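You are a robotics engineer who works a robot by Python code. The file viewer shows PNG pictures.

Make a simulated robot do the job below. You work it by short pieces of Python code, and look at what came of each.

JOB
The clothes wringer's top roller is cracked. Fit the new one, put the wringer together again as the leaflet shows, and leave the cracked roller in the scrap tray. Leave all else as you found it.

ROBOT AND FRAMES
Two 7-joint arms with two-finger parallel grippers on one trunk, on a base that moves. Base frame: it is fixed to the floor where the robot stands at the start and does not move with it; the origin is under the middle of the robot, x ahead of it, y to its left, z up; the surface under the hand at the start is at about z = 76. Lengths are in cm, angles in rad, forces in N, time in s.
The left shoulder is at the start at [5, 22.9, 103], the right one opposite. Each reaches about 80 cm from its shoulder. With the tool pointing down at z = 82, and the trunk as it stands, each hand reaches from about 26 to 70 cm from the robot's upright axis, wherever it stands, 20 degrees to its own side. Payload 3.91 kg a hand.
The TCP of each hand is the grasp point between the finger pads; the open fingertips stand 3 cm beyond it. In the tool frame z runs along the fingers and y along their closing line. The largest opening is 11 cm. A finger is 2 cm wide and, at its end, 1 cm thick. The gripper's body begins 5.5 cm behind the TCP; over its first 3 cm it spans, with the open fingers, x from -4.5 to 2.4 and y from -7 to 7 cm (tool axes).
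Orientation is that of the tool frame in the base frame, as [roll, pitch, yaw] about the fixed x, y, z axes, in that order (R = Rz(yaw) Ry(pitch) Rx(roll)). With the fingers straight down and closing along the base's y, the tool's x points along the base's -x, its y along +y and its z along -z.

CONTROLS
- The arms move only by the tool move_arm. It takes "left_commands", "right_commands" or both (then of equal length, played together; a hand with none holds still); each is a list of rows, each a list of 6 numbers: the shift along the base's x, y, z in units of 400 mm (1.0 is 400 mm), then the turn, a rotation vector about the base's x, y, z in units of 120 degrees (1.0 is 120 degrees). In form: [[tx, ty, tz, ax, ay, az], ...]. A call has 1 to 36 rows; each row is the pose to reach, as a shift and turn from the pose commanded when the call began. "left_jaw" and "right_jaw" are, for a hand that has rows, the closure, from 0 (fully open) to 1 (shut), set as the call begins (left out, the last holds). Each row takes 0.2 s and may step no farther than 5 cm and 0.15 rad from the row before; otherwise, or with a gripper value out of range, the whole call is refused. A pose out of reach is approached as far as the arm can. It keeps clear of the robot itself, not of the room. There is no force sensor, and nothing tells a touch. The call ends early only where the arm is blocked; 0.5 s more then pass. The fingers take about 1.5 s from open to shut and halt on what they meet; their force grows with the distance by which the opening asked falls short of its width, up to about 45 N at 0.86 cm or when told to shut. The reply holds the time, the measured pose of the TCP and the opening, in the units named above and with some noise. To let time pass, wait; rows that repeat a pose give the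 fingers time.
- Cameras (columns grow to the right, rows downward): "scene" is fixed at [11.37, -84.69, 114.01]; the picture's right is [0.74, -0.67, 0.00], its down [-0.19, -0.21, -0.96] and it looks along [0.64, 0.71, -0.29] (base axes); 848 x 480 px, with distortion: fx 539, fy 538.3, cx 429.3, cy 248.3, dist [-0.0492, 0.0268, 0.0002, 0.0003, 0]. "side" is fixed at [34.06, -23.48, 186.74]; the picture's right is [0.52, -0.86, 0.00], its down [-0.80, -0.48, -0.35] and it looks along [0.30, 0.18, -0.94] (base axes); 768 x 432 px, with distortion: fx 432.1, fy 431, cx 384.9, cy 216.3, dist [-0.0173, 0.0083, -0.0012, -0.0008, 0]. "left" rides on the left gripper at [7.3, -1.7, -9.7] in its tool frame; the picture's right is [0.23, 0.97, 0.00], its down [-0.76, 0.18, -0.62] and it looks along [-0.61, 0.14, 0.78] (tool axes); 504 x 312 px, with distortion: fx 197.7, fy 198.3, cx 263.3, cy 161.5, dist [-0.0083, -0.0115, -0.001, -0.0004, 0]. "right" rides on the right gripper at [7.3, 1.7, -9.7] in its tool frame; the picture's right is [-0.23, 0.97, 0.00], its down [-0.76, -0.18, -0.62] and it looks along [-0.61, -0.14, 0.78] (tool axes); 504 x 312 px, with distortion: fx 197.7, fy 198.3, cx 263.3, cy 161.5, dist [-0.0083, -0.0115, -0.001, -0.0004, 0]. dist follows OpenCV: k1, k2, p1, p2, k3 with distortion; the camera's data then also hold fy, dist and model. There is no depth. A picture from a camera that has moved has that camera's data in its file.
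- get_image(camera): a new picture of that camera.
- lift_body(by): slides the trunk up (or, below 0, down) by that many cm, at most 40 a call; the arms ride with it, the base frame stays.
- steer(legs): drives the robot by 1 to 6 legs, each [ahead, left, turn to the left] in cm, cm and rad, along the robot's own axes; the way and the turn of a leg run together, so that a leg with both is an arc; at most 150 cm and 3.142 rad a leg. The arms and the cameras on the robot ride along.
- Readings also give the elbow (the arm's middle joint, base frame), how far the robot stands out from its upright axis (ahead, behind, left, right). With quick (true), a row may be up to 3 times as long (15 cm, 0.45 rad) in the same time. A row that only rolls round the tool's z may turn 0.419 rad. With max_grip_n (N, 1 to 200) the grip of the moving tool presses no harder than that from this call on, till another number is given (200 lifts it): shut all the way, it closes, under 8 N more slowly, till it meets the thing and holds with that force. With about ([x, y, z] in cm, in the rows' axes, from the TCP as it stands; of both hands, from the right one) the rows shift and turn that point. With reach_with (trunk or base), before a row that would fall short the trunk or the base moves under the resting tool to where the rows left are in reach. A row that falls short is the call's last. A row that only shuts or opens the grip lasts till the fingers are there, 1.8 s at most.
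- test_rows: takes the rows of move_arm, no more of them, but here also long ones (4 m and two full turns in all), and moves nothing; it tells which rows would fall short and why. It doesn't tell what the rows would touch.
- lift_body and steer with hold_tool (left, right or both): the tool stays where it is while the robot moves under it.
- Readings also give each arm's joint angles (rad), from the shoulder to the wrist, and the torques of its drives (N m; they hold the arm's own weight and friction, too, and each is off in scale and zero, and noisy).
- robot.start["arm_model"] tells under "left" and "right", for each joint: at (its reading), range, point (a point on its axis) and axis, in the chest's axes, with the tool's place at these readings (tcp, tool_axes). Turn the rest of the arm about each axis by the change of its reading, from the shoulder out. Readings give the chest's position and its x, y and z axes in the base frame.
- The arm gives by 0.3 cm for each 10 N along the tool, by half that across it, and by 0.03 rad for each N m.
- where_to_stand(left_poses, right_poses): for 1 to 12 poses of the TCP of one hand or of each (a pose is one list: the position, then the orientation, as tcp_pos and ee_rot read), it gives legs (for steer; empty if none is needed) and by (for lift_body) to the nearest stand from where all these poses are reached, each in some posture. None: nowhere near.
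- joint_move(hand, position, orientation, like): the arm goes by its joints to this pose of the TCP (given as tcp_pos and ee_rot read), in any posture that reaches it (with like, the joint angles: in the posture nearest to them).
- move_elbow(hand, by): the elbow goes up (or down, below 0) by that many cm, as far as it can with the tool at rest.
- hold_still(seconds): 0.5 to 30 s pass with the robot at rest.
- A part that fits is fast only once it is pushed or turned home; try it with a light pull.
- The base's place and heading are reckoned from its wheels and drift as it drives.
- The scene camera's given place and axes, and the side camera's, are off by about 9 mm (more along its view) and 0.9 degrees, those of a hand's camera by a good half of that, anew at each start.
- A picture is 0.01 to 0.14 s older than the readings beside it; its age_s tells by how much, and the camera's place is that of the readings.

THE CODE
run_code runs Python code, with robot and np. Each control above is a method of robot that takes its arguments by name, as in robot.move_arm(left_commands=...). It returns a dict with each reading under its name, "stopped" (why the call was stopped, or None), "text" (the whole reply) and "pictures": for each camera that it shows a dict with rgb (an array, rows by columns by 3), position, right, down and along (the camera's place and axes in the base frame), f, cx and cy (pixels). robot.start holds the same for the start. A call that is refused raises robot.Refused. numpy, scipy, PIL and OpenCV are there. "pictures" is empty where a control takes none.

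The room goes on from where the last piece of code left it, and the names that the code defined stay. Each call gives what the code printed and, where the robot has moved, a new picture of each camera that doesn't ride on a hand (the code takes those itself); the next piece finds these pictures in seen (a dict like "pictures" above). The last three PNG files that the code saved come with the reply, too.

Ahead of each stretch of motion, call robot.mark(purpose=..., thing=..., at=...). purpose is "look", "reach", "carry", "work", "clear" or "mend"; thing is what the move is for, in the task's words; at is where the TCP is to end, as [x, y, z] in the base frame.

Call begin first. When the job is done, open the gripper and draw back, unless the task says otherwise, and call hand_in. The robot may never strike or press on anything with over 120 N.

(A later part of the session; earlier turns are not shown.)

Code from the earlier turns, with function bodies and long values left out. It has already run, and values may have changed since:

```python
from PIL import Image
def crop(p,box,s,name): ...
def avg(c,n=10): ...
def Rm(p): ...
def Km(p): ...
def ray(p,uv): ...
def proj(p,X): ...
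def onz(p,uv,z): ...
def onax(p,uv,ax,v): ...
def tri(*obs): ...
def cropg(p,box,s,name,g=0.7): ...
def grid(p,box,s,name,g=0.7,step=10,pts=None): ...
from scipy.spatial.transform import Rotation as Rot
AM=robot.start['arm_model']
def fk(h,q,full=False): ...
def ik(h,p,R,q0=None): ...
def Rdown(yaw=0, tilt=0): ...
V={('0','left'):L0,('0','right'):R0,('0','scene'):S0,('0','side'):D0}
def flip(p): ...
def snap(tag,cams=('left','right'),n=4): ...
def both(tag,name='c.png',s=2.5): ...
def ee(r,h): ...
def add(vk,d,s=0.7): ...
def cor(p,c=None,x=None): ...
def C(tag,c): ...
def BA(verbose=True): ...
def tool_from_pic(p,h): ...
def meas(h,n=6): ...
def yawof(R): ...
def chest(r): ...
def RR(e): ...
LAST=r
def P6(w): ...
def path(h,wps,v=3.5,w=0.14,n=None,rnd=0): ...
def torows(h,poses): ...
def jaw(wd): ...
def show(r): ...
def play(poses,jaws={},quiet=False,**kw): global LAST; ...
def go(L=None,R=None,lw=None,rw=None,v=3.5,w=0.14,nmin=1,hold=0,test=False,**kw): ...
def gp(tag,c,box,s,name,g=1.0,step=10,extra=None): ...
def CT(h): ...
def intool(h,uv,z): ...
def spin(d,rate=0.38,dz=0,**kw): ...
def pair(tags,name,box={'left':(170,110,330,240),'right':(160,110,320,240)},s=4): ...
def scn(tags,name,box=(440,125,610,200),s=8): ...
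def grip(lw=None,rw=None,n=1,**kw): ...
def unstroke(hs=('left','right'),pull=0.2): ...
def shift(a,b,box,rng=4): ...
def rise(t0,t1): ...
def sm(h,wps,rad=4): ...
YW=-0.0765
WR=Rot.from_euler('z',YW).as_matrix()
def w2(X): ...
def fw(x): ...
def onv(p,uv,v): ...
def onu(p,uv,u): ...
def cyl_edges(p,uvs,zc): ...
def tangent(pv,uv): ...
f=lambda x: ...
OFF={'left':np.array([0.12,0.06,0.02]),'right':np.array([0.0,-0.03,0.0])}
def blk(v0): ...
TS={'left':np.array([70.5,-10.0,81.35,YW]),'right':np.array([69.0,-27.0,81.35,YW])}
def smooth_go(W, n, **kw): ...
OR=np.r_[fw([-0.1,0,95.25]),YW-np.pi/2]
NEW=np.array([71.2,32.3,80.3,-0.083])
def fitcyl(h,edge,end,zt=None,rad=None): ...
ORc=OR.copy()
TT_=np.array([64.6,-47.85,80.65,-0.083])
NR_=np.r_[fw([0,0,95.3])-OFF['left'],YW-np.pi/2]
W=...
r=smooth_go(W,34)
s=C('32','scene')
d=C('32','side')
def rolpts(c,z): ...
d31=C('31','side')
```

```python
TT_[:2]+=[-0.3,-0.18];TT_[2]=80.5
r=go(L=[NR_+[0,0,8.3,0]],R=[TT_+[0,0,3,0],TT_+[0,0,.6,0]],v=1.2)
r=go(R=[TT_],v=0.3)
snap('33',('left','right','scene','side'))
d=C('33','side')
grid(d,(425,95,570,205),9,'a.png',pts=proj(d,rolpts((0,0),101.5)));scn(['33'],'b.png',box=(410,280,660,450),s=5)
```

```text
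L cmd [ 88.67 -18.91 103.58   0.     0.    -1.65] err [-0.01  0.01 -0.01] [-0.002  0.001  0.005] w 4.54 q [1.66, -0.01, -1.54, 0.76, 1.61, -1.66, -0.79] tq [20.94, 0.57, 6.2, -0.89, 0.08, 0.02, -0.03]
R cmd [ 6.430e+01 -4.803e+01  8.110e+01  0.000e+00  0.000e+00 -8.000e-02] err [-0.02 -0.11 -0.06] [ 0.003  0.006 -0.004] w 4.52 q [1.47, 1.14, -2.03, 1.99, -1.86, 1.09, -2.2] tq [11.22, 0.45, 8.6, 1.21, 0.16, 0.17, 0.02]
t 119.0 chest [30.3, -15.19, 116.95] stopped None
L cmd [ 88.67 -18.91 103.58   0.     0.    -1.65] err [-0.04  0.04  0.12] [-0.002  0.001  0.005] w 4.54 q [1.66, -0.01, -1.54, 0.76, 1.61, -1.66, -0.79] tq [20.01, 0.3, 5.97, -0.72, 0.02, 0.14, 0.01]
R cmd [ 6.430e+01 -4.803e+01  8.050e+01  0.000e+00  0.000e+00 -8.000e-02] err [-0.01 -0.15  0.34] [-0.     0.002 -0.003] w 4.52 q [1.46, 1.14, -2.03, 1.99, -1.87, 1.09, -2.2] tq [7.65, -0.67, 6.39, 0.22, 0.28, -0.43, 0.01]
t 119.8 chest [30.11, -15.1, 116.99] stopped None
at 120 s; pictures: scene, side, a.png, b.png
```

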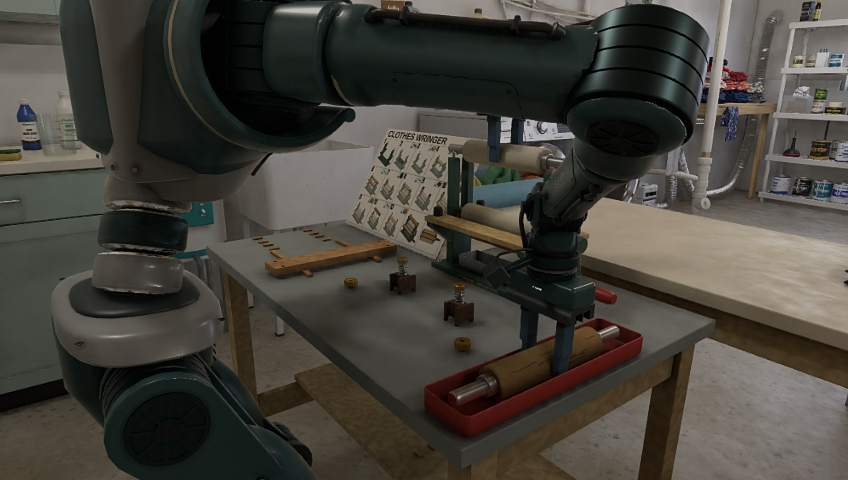

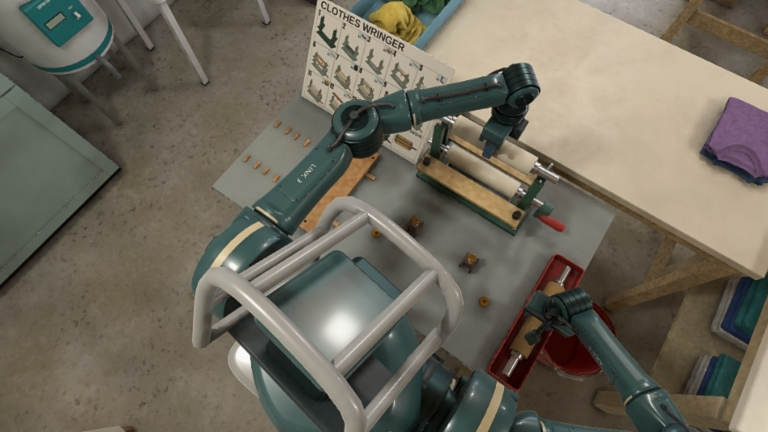

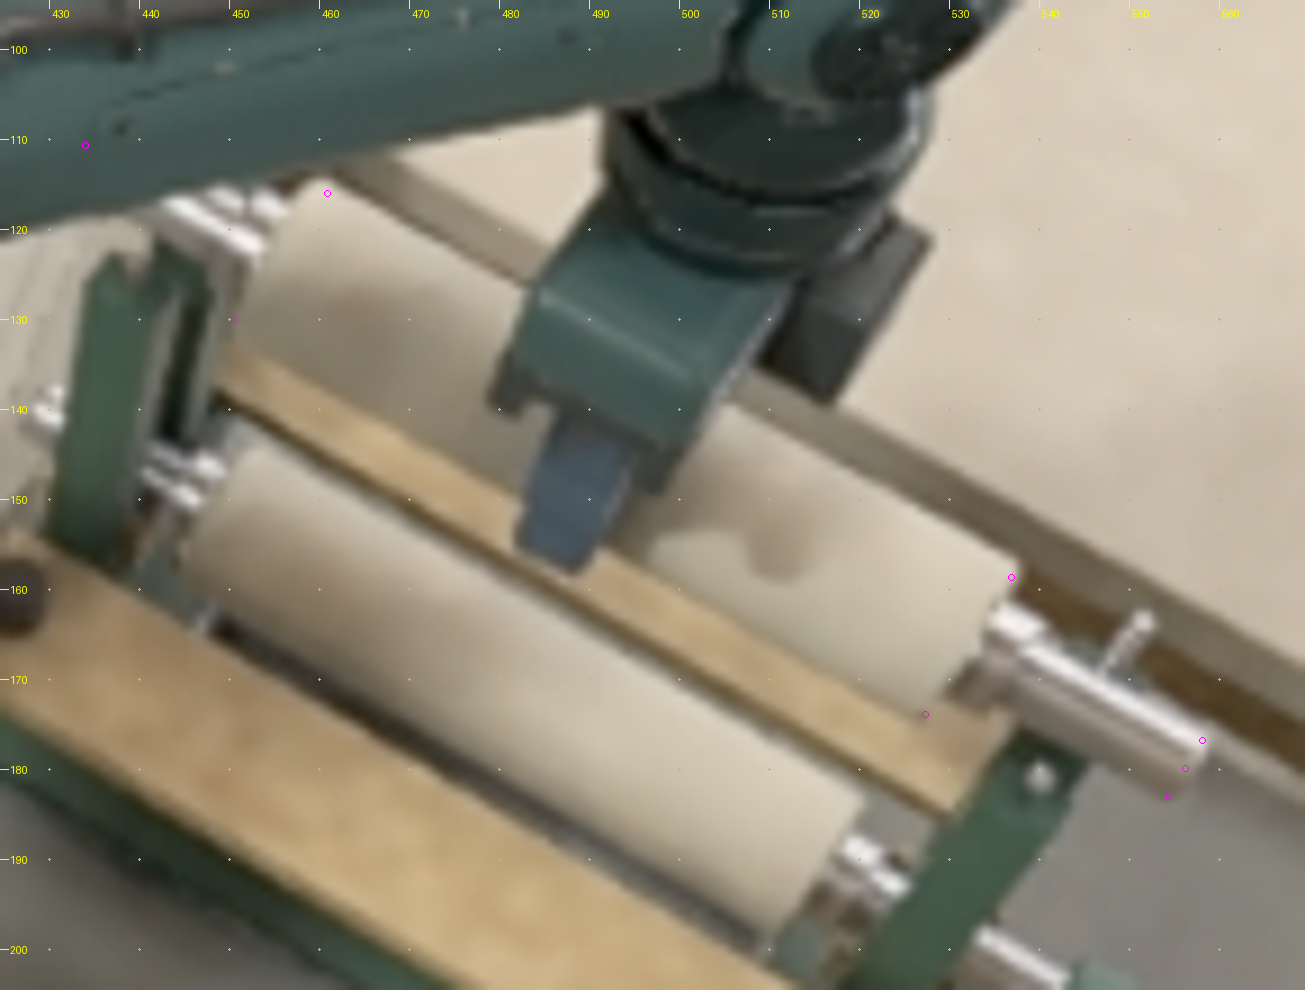

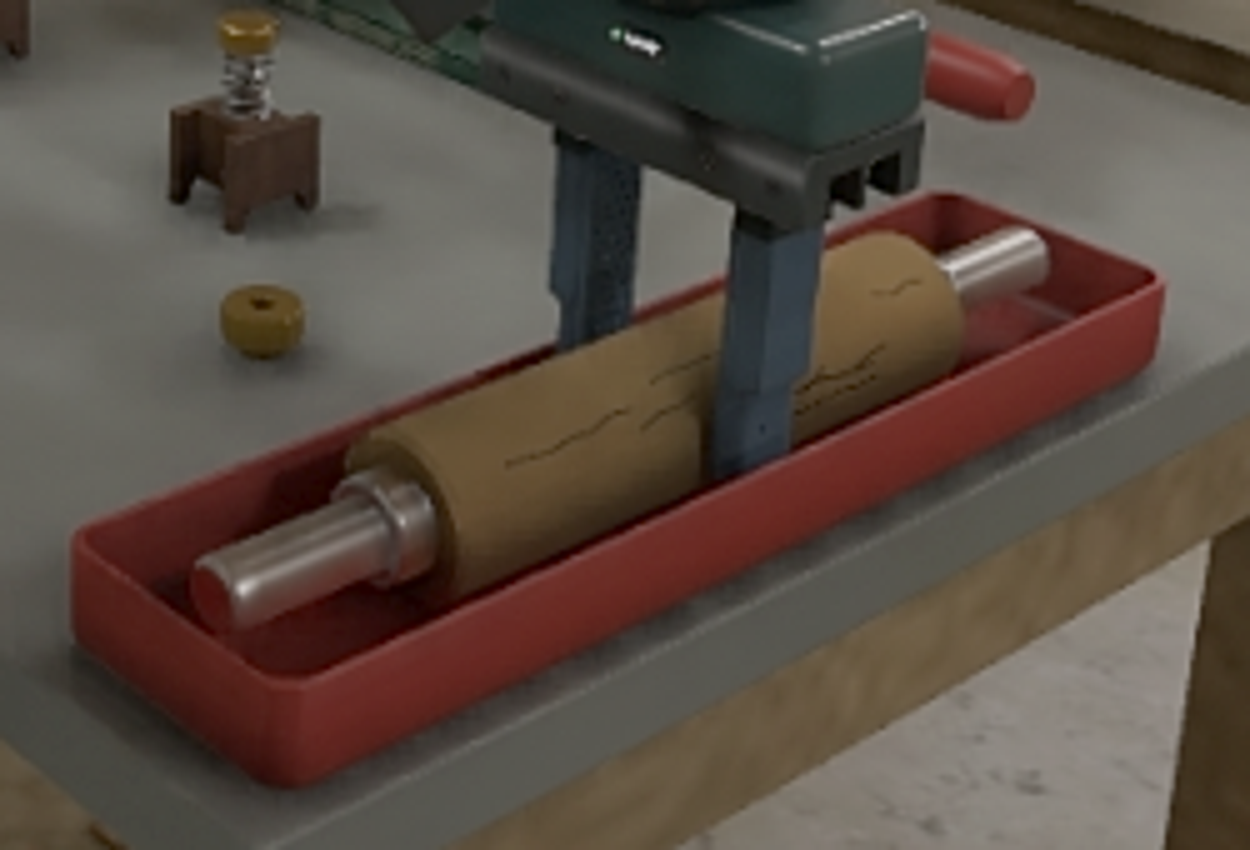

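```python
robot.mark(purpose='clear',thing='cracked roller',at=[64.3,-48,87])
grip(rw=5.3)
r=go(R=[TT_+[0,0,6,0]],v=2,quiet=True)
robot.mark(purpose='carry',thing='new roller into the slots',at=[float(x) for x in NR_[:3]])
TS['right'][2]=81.3;TS['left'][2]=81.24
r=go(L=[NR_+[0,0,4.95,0]],R=sm('right',[[65,-45,91,YW],[69,-30,91,YW],TS['right']+[0,0,6.8,0]],rad=3),nmin=10)
snap('34',('left','right','scene','side'))
scn(['31','34'],'a.png',box=(440,135,590,215),s=9)
d=C('34','side');grid(d,(425,95,570,205),9,'b.png',pts=proj(d,rolpts((0,0),98.2)))
```

```text
L cmd [ 88.67 -18.91 100.23   0.     0.    -1.65] err [ 0.07  0.13 -0.03] [ 0.003 -0.001 -0.003] w 4.54 q [1.6, -0.0, -1.56, 0.79, 1.57, -1.6, -0.78] tq [19.12, -0.22, 5.98, -0.39, 0.53, -0.4, 0.27]
R cmd [ 6.90e+01 -2.70e+01  8.81e+01  0.00e+00  0.00e+00 -8.00e-02] err [ 0.11 -0.03 -0.02] [ 0.001  0.004 -0.001] w 5.35 q [1.52, 0.52, -1.86, 1.89, -1.71, 1.29, -1.75] tq [12.05, 0.6, 7.24, 0.06, 0.15, -0.01, 0.02]
t 125.0 chest [30.28, -15.14, 117.65] stopped None
at 125 s; pictures: scene, side, a.png, b.png
```

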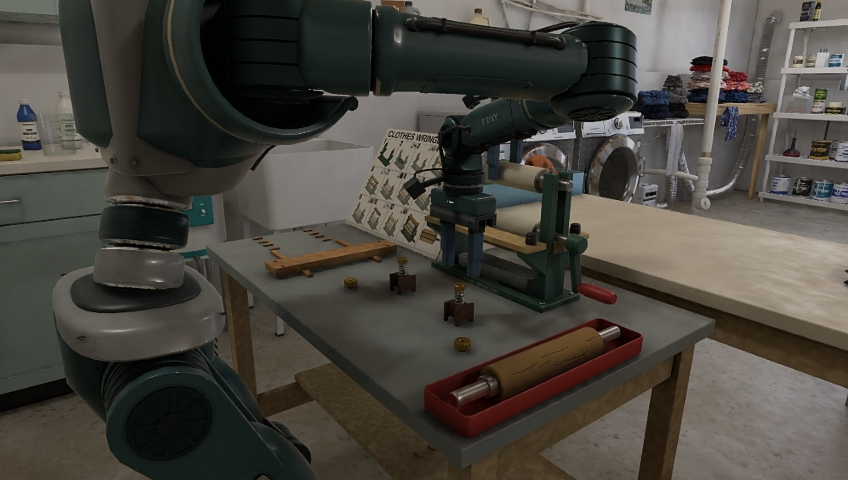

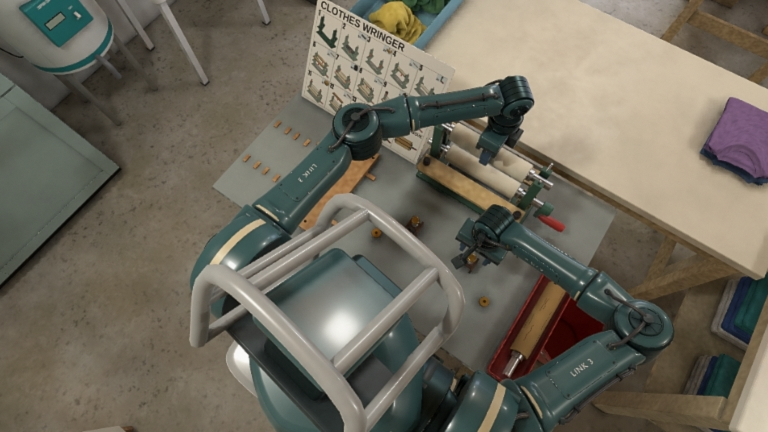

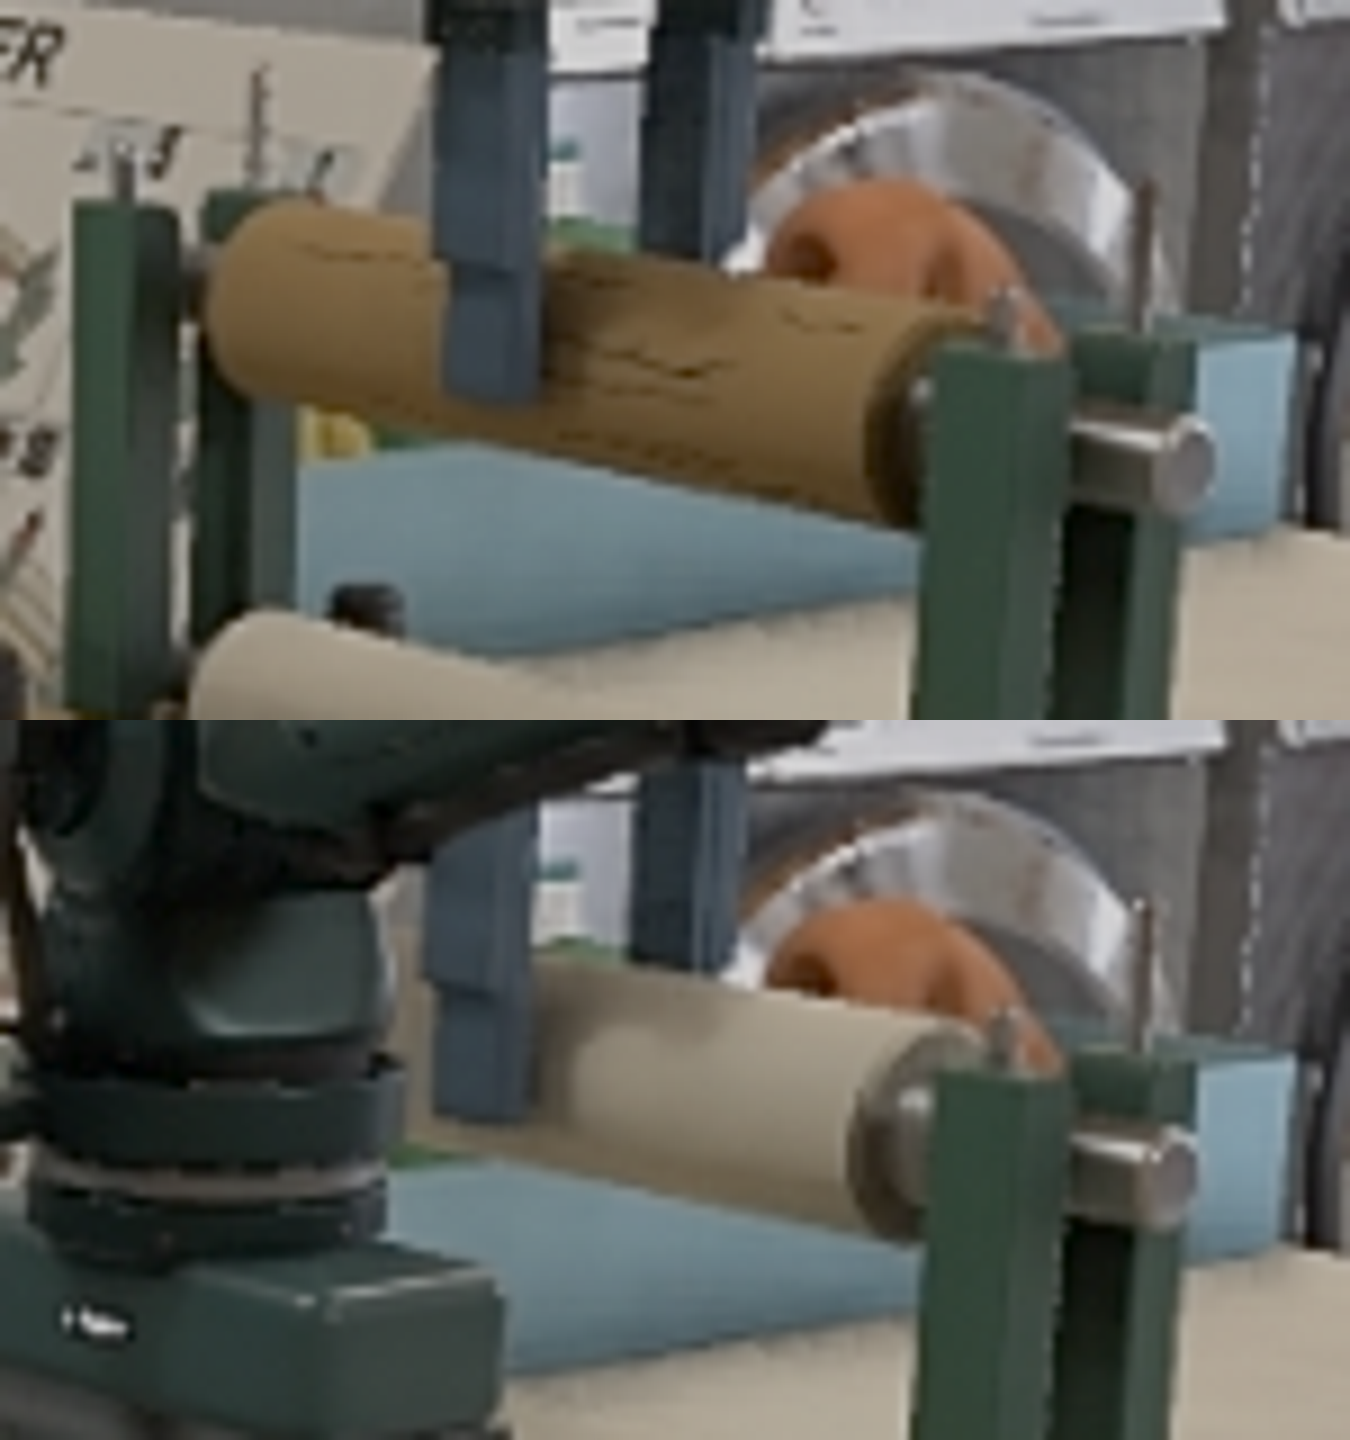

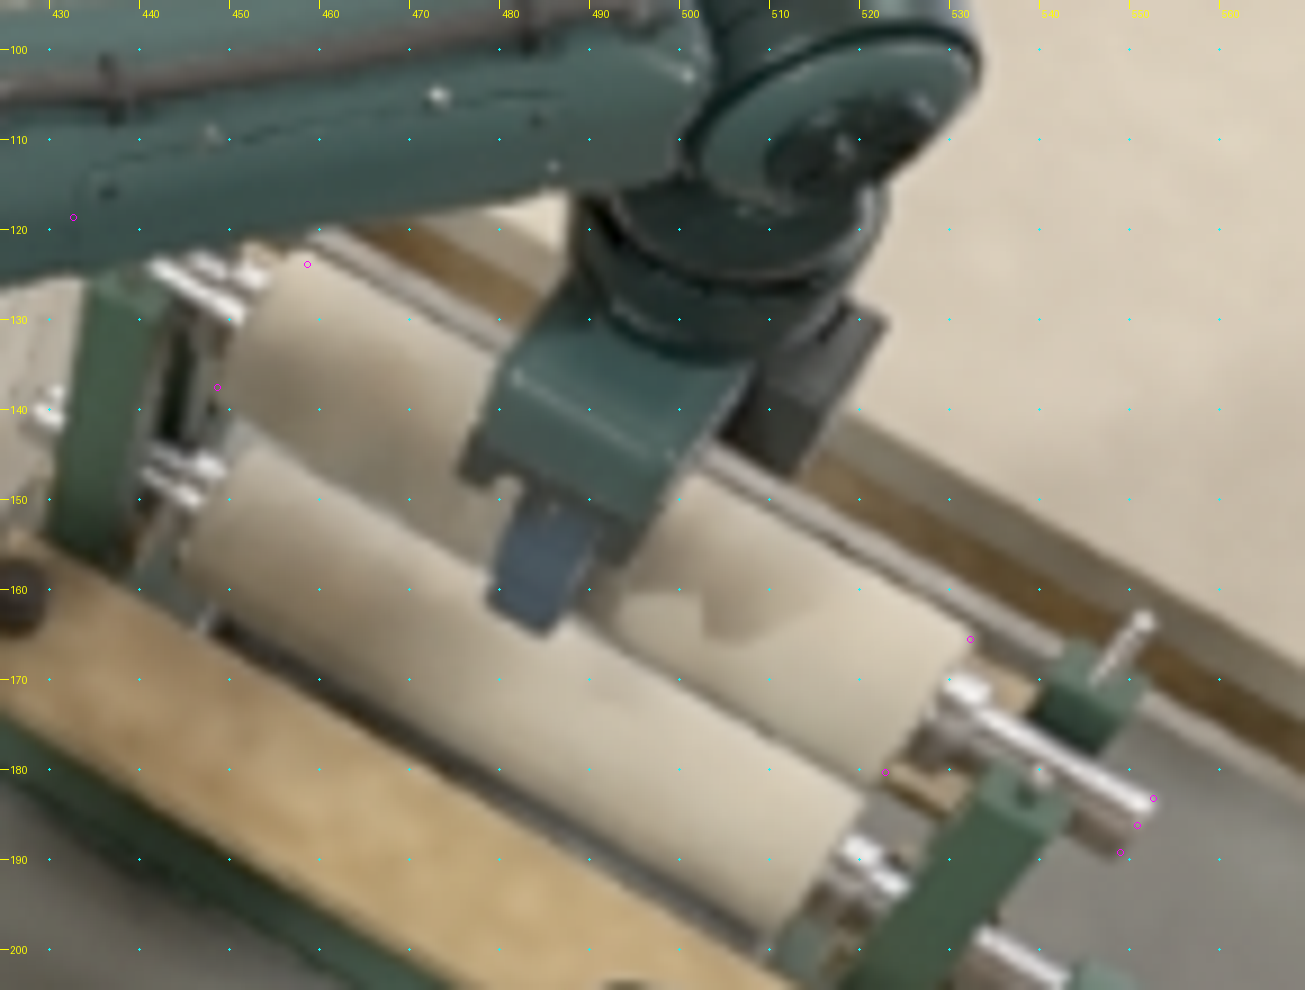

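```python
def jac(h,r):
    q=r[h+'_joint angles'];m=AM[h];cp,cR=chest(r);R=np.eye(3);t=np.zeros(3);ax=[];pt=[]
    for i in range(7):
        a=np.array(m['axis'][i]);a=a/np.linalg.norm(a);p=np.array(m['point'][i]);ax.append(cR@R@a);pt.append(cR@(R@p+t)+cp)
        Ri=Rot.from_rotvec(a*(q[i]-m['at'][i])).as_matrix();t=R@(p-Ri@p)+t;R=R@Ri
    return np.array(ax),np.array(pt)
def wrench_at(h,r,dt,X):
    ax,pt=jac(h,r);J=np.array([np.cross(a,(X-p)/100) for a,p in zip(ax,pt)]);wt=np.array([1/.5,1/.5,1/.4,1/.4,1/.07,1/.07,1/.05])
    F,res,_,_=np.linalg.lstsq(J*wt[:,None],-np.array(dt)*wt,rcond=None);return (WR.T@F).round(1),res.round(1)
dt=np.array(LAST['left_joint torques'])-np.array([20.3,0.4,6.1,-0.8,0.05,0.07,-0.02])
for v in(12.9,-12.9): print(v,wrench_at('left',LAST,dt,fw([0,v,98.2])))
for a,b,c,box in(('31','34','side',(446,122,458,134)),('31','34','scene',(562,178,578,194))): print(c,shift(V[a,c],V[b,c],box,2))
for c in('side','scene'):
    p=C('34',c);X=np.array([0,-15.75 if c=='scene' else 10.5,98.2]);print(c,[(proj(p,fw(X+e))-proj(p,fw(X)))[0].round(2) for e in np.eye(3)])
```

```text
12.9 (array([ 2.9, -0.1,  0.5]), array([5.3]))
-12.9 (array([0.9, 0.8, 1.4]), array([114.1]))
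side [-0.93188797 -0.67189295]
scene [-0.60210649 -0.7406565 ]
side [array([ 2.2 , -2.99]), array([-3.59, -2.05]), array([ 0.58, -2.3 ])]
scene [array([ 3.75, -0.57]), array([-4.69, -0.86]), array([ 0.48, -5.85])]
at 125 s; pictures: none, as the robot has not moved
```

```python
NR2=NR_.copy();NR2[:3]+=WR@np.array([0.15,-0.26,0]);NR2[3]-=0.009
r=go(L=[NR2+[0,0,4,0],NR2+[0,0,0.4,0]],v=1.0)
snap('35',('left','scene','side'))
r=go(L=[NR2+[0,0,-0.25,0]],v=0.3)
snap('36',('left','scene','side'))
scn(['19','36'],'a.png',box=(500,165,600,245),s=9)
def sd(tags,name,box=(425,110,570,215),s=7):
    Image.fromarray(np.vstack([np.array(Image.fromarray((255*(V[t,'side']['rgb']/255.)**.8).astype(np.uint8)).crop(box).resize((int((box[2]-box[0])*s),int((box[3]-box[1])*s)),Image.BICUBIC)) for t in tags])).save(name)
sd(['19','36'],'b.png')
```

```text
L cmd [ 88.8  -19.18  95.68   0.     0.    -1.66] err [-0.03  0.12  0.09] [ 0.003 -0.001  0.006] w 4.54 q [1.52, -0.02, -1.57, 0.76, 1.53, -1.53, -0.79] tq [20.41, -1.18, 6.03, -0.11, 0.03, 0.06, 0.01]
R cmd [ 6.90e+01 -2.70e+01  8.81e+01  0.00e+00  0.00e+00 -8.00e-02] err [ 0.1  -0.05  0.02] [ 0.001  0.002 -0.001] w 5.35 q [1.52, 0.52, -1.86, 1.89, -1.71, 1.29, -1.75] tq [11.56, 0.09, 7.61, 0.12, 0.21, 0.12, -0.01]
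t 126.6 chest [30.26, -15.13, 117.65] stopped None
L cmd [ 88.8  -19.18  95.03   0.     0.    -1.66] err [-0.05  0.18  0.07] [-0.003  0.001  0.002] w 4.54 q [1.5, -0.02, -1.57, 0.76, 1.52, -1.52, -0.8] tq [19.82, -1.03, 5.72, 0.44, 0.14, -0.12, -0.11]
R cmd [ 6.90e+01 -2.70e+01  8.81e+01  0.00e+00  0.00e+00 -8.00e-02] err [ 0.1  -0.04  0.02] [ 0.001  0.002 -0.001] w 5.35 q [1.52, 0.52, -1.86, 1.89, -1.71, 1.29, -1.75] tq [11.74, 0.27, 7.12, -0.08, 0.14, 0.04, -0.02]
t 127.9 chest [30.26, -15.13, 117.66] stopped None
at 128 s; pictures: scene, side, a.png, b.png
```

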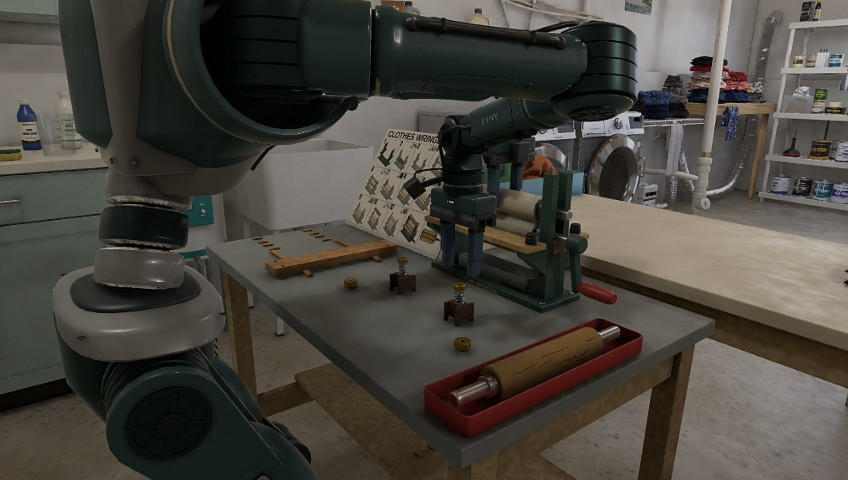

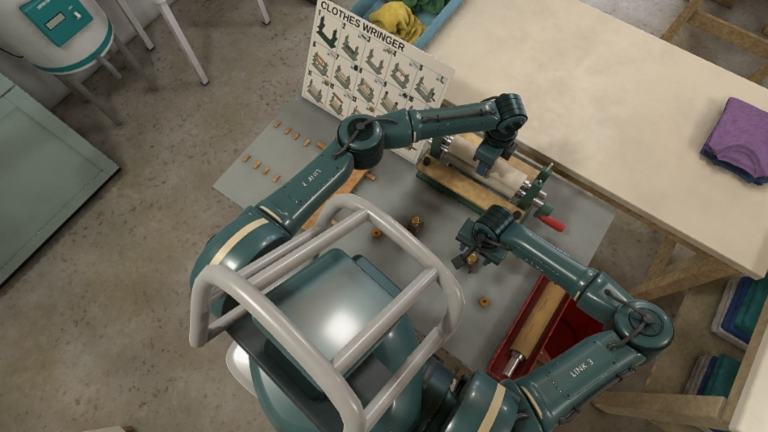

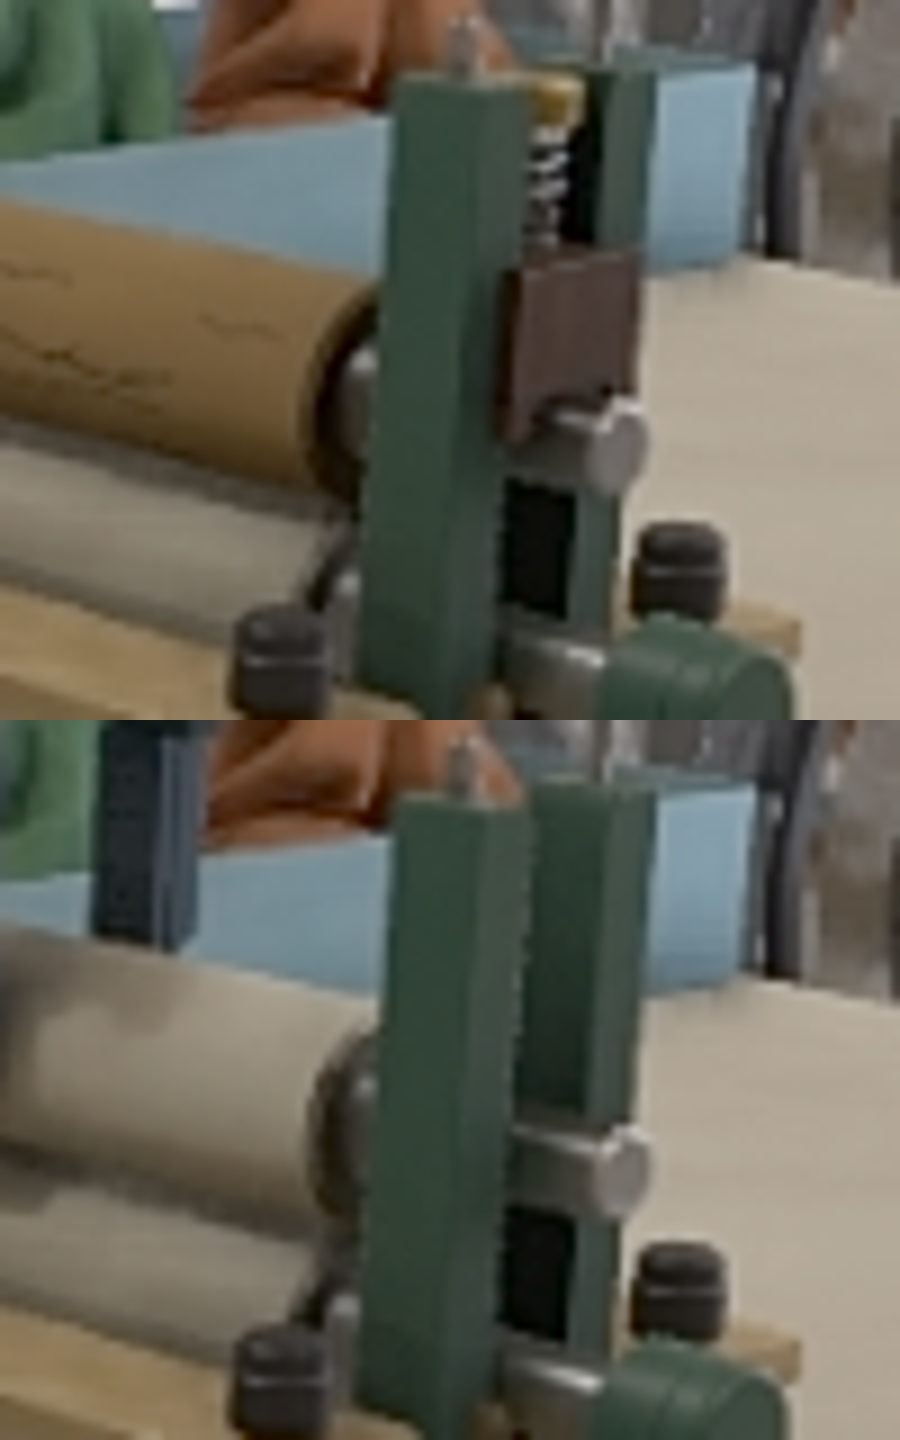

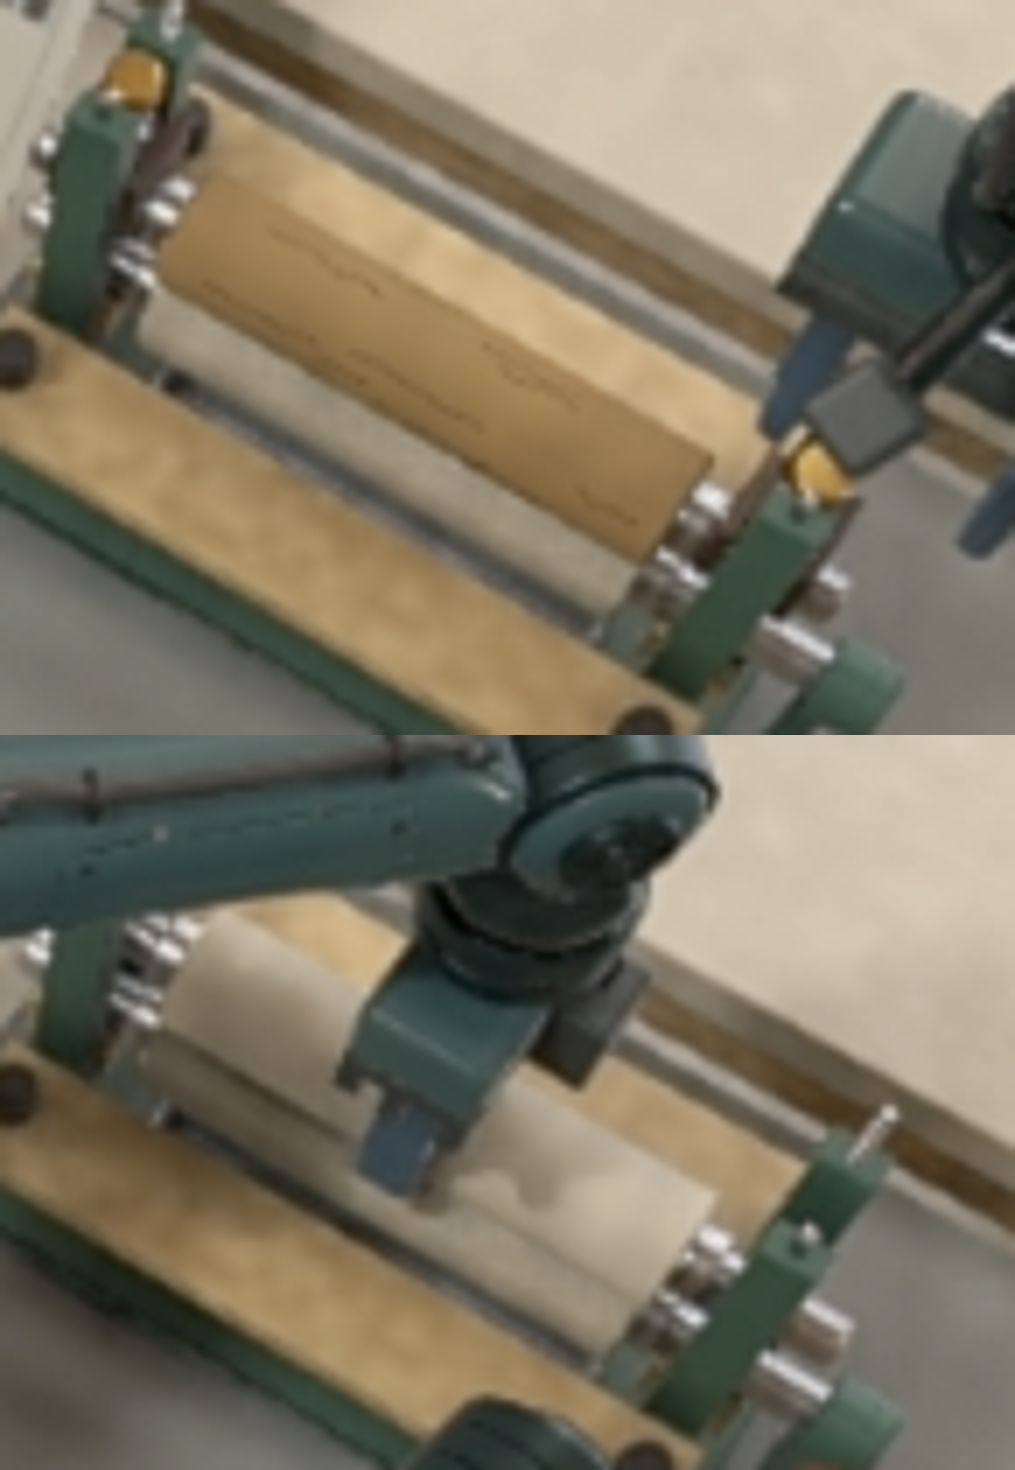

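```python
for c,box in(('side',(446,134,455,143)),('side',(521,176,529,186)),('side',(541,190,549,200)),('scene',(563,207,574,222))): print(c,shift(V['19',c],V['36',c],box,1).round(2),shift(V['30',c],V['36',c],box,1).round(2))
print(shift(V['35','scene'],V['36','scene'],(563,205,574,220),4))
```

```text
Traceback (most recent call last):
  File "code49", line 2, in <module>
    for c,box in(('side',(446,134,455,143)),('side',(521,176,529,186)),('side',(541,190,549,200)),('scene',(563,207,574,222))): print(c,shift(V['19',c],V['36',c],box,1).round(2),shift(V['30',c],V['36',c],box,1).round(2))
                                                                                                                                                                                        ~^^^^^^^^
KeyError: ('30', 'side')
at 128 s; pictures: none, as the robot has not moved
```

```python
for c,box in(('side',(446,134,455,143)),('side',(521,176,529,186)),('side',(541,190,549,200)),('scene',(563,207,574,222))): print(c,shift(V['19',c],V['36',c],box,1).round(2))
print(shift(V['35','scene'],V['36','scene'],(563,205,574,220),4),shift(V['30','scene'],V['36','scene'],(563,207,574,222),1))
sd(['19','36'],'a.png',box=(505,168,555,208),s=16);sd(['19','36'],'b.png',box=(425,122,475,162),s=16)
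```

```text
side [0.94 0.59]
side [0.75 1.23]
side [-0.1   0.78]
scene [0.19 0.61]
[-0.51366023  3.40683664] [-0.17159047  0.465956  ]
at 128 s; pictures: a.png, b.png
```

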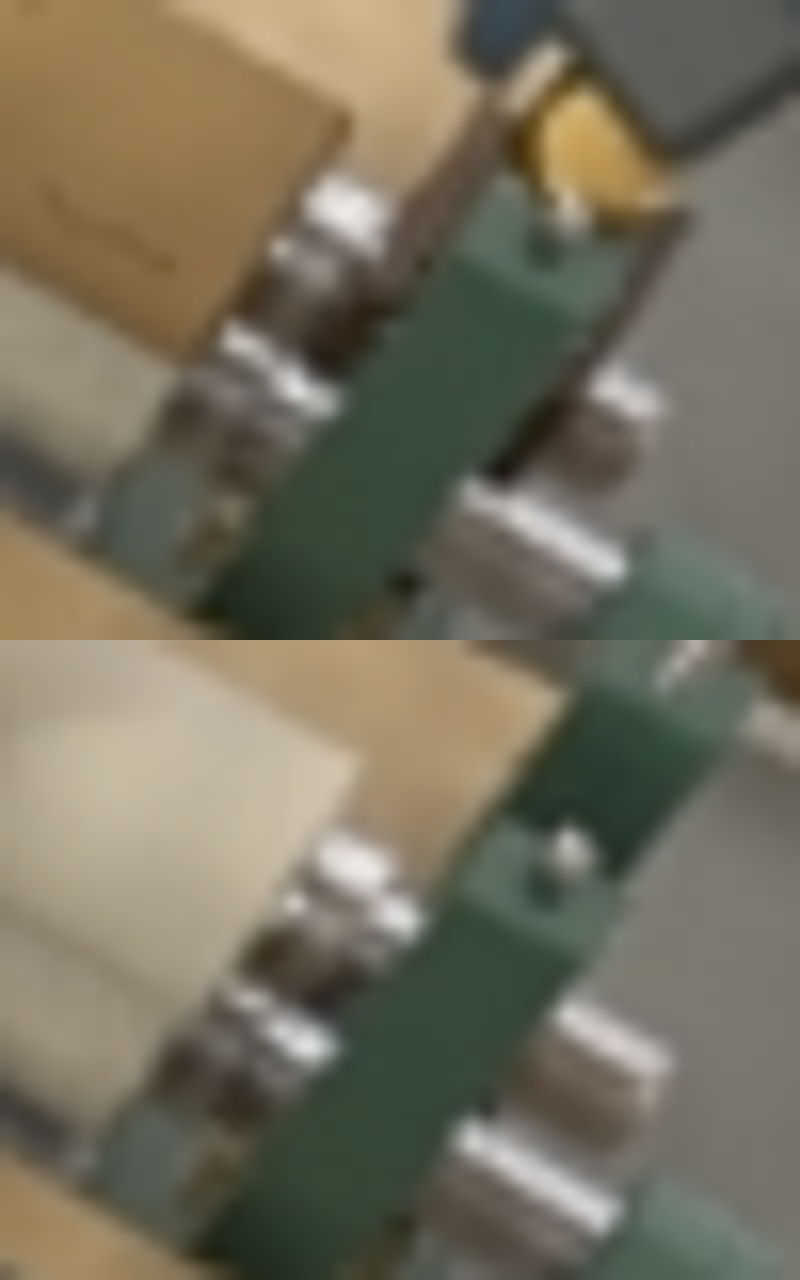

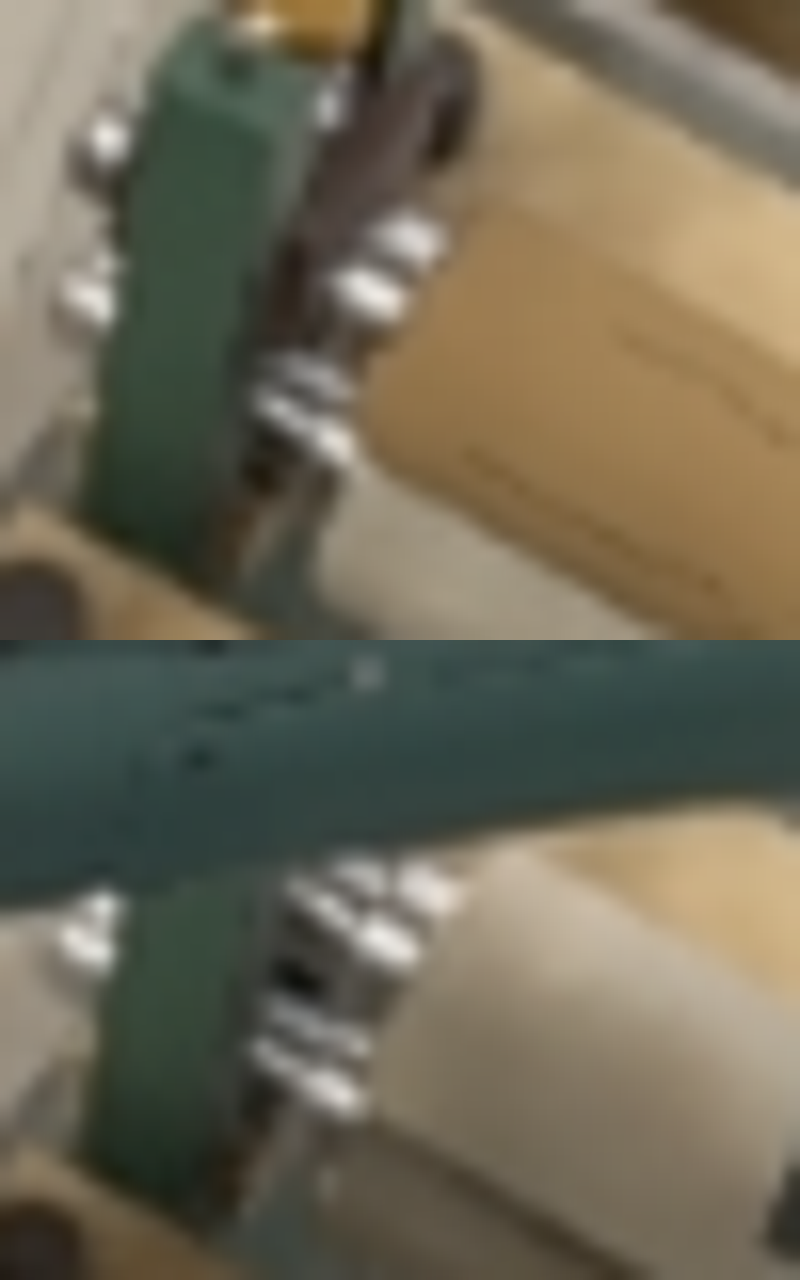

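```python
for t in('21','24'):
    grid(V[t,'left'],(210,170,300,270),11,f'l{t}.png',g=1.0,step=5);grid(V[t,'right'],(185,180,275,280),11,f'r{t}.png',g=0.9,step=5)
Image.fromarray(np.hstack([np.array(Image.open('l24.png')),np.array(Image.open('r24.png'))])).save('a.png')
Image.fromarray(np.hstack([np.array(Image.open('l21.png')),np.array(Image.open('r21.png'))])).save('b.png')
print(shift(V['19','scene'],V['24','scene'],(565,209,574,222),1),shift(V['19','scene'],V['36','scene'],(565,209,574,222),1))
scn(['19','24','36'],'c.png',box=(525,195,585,225),s=16)
```

```text
[0.46041869 0.12988565] [0.28857026 0.57929084]
at 128 s; pictures: a.png, b.png, c.png
```

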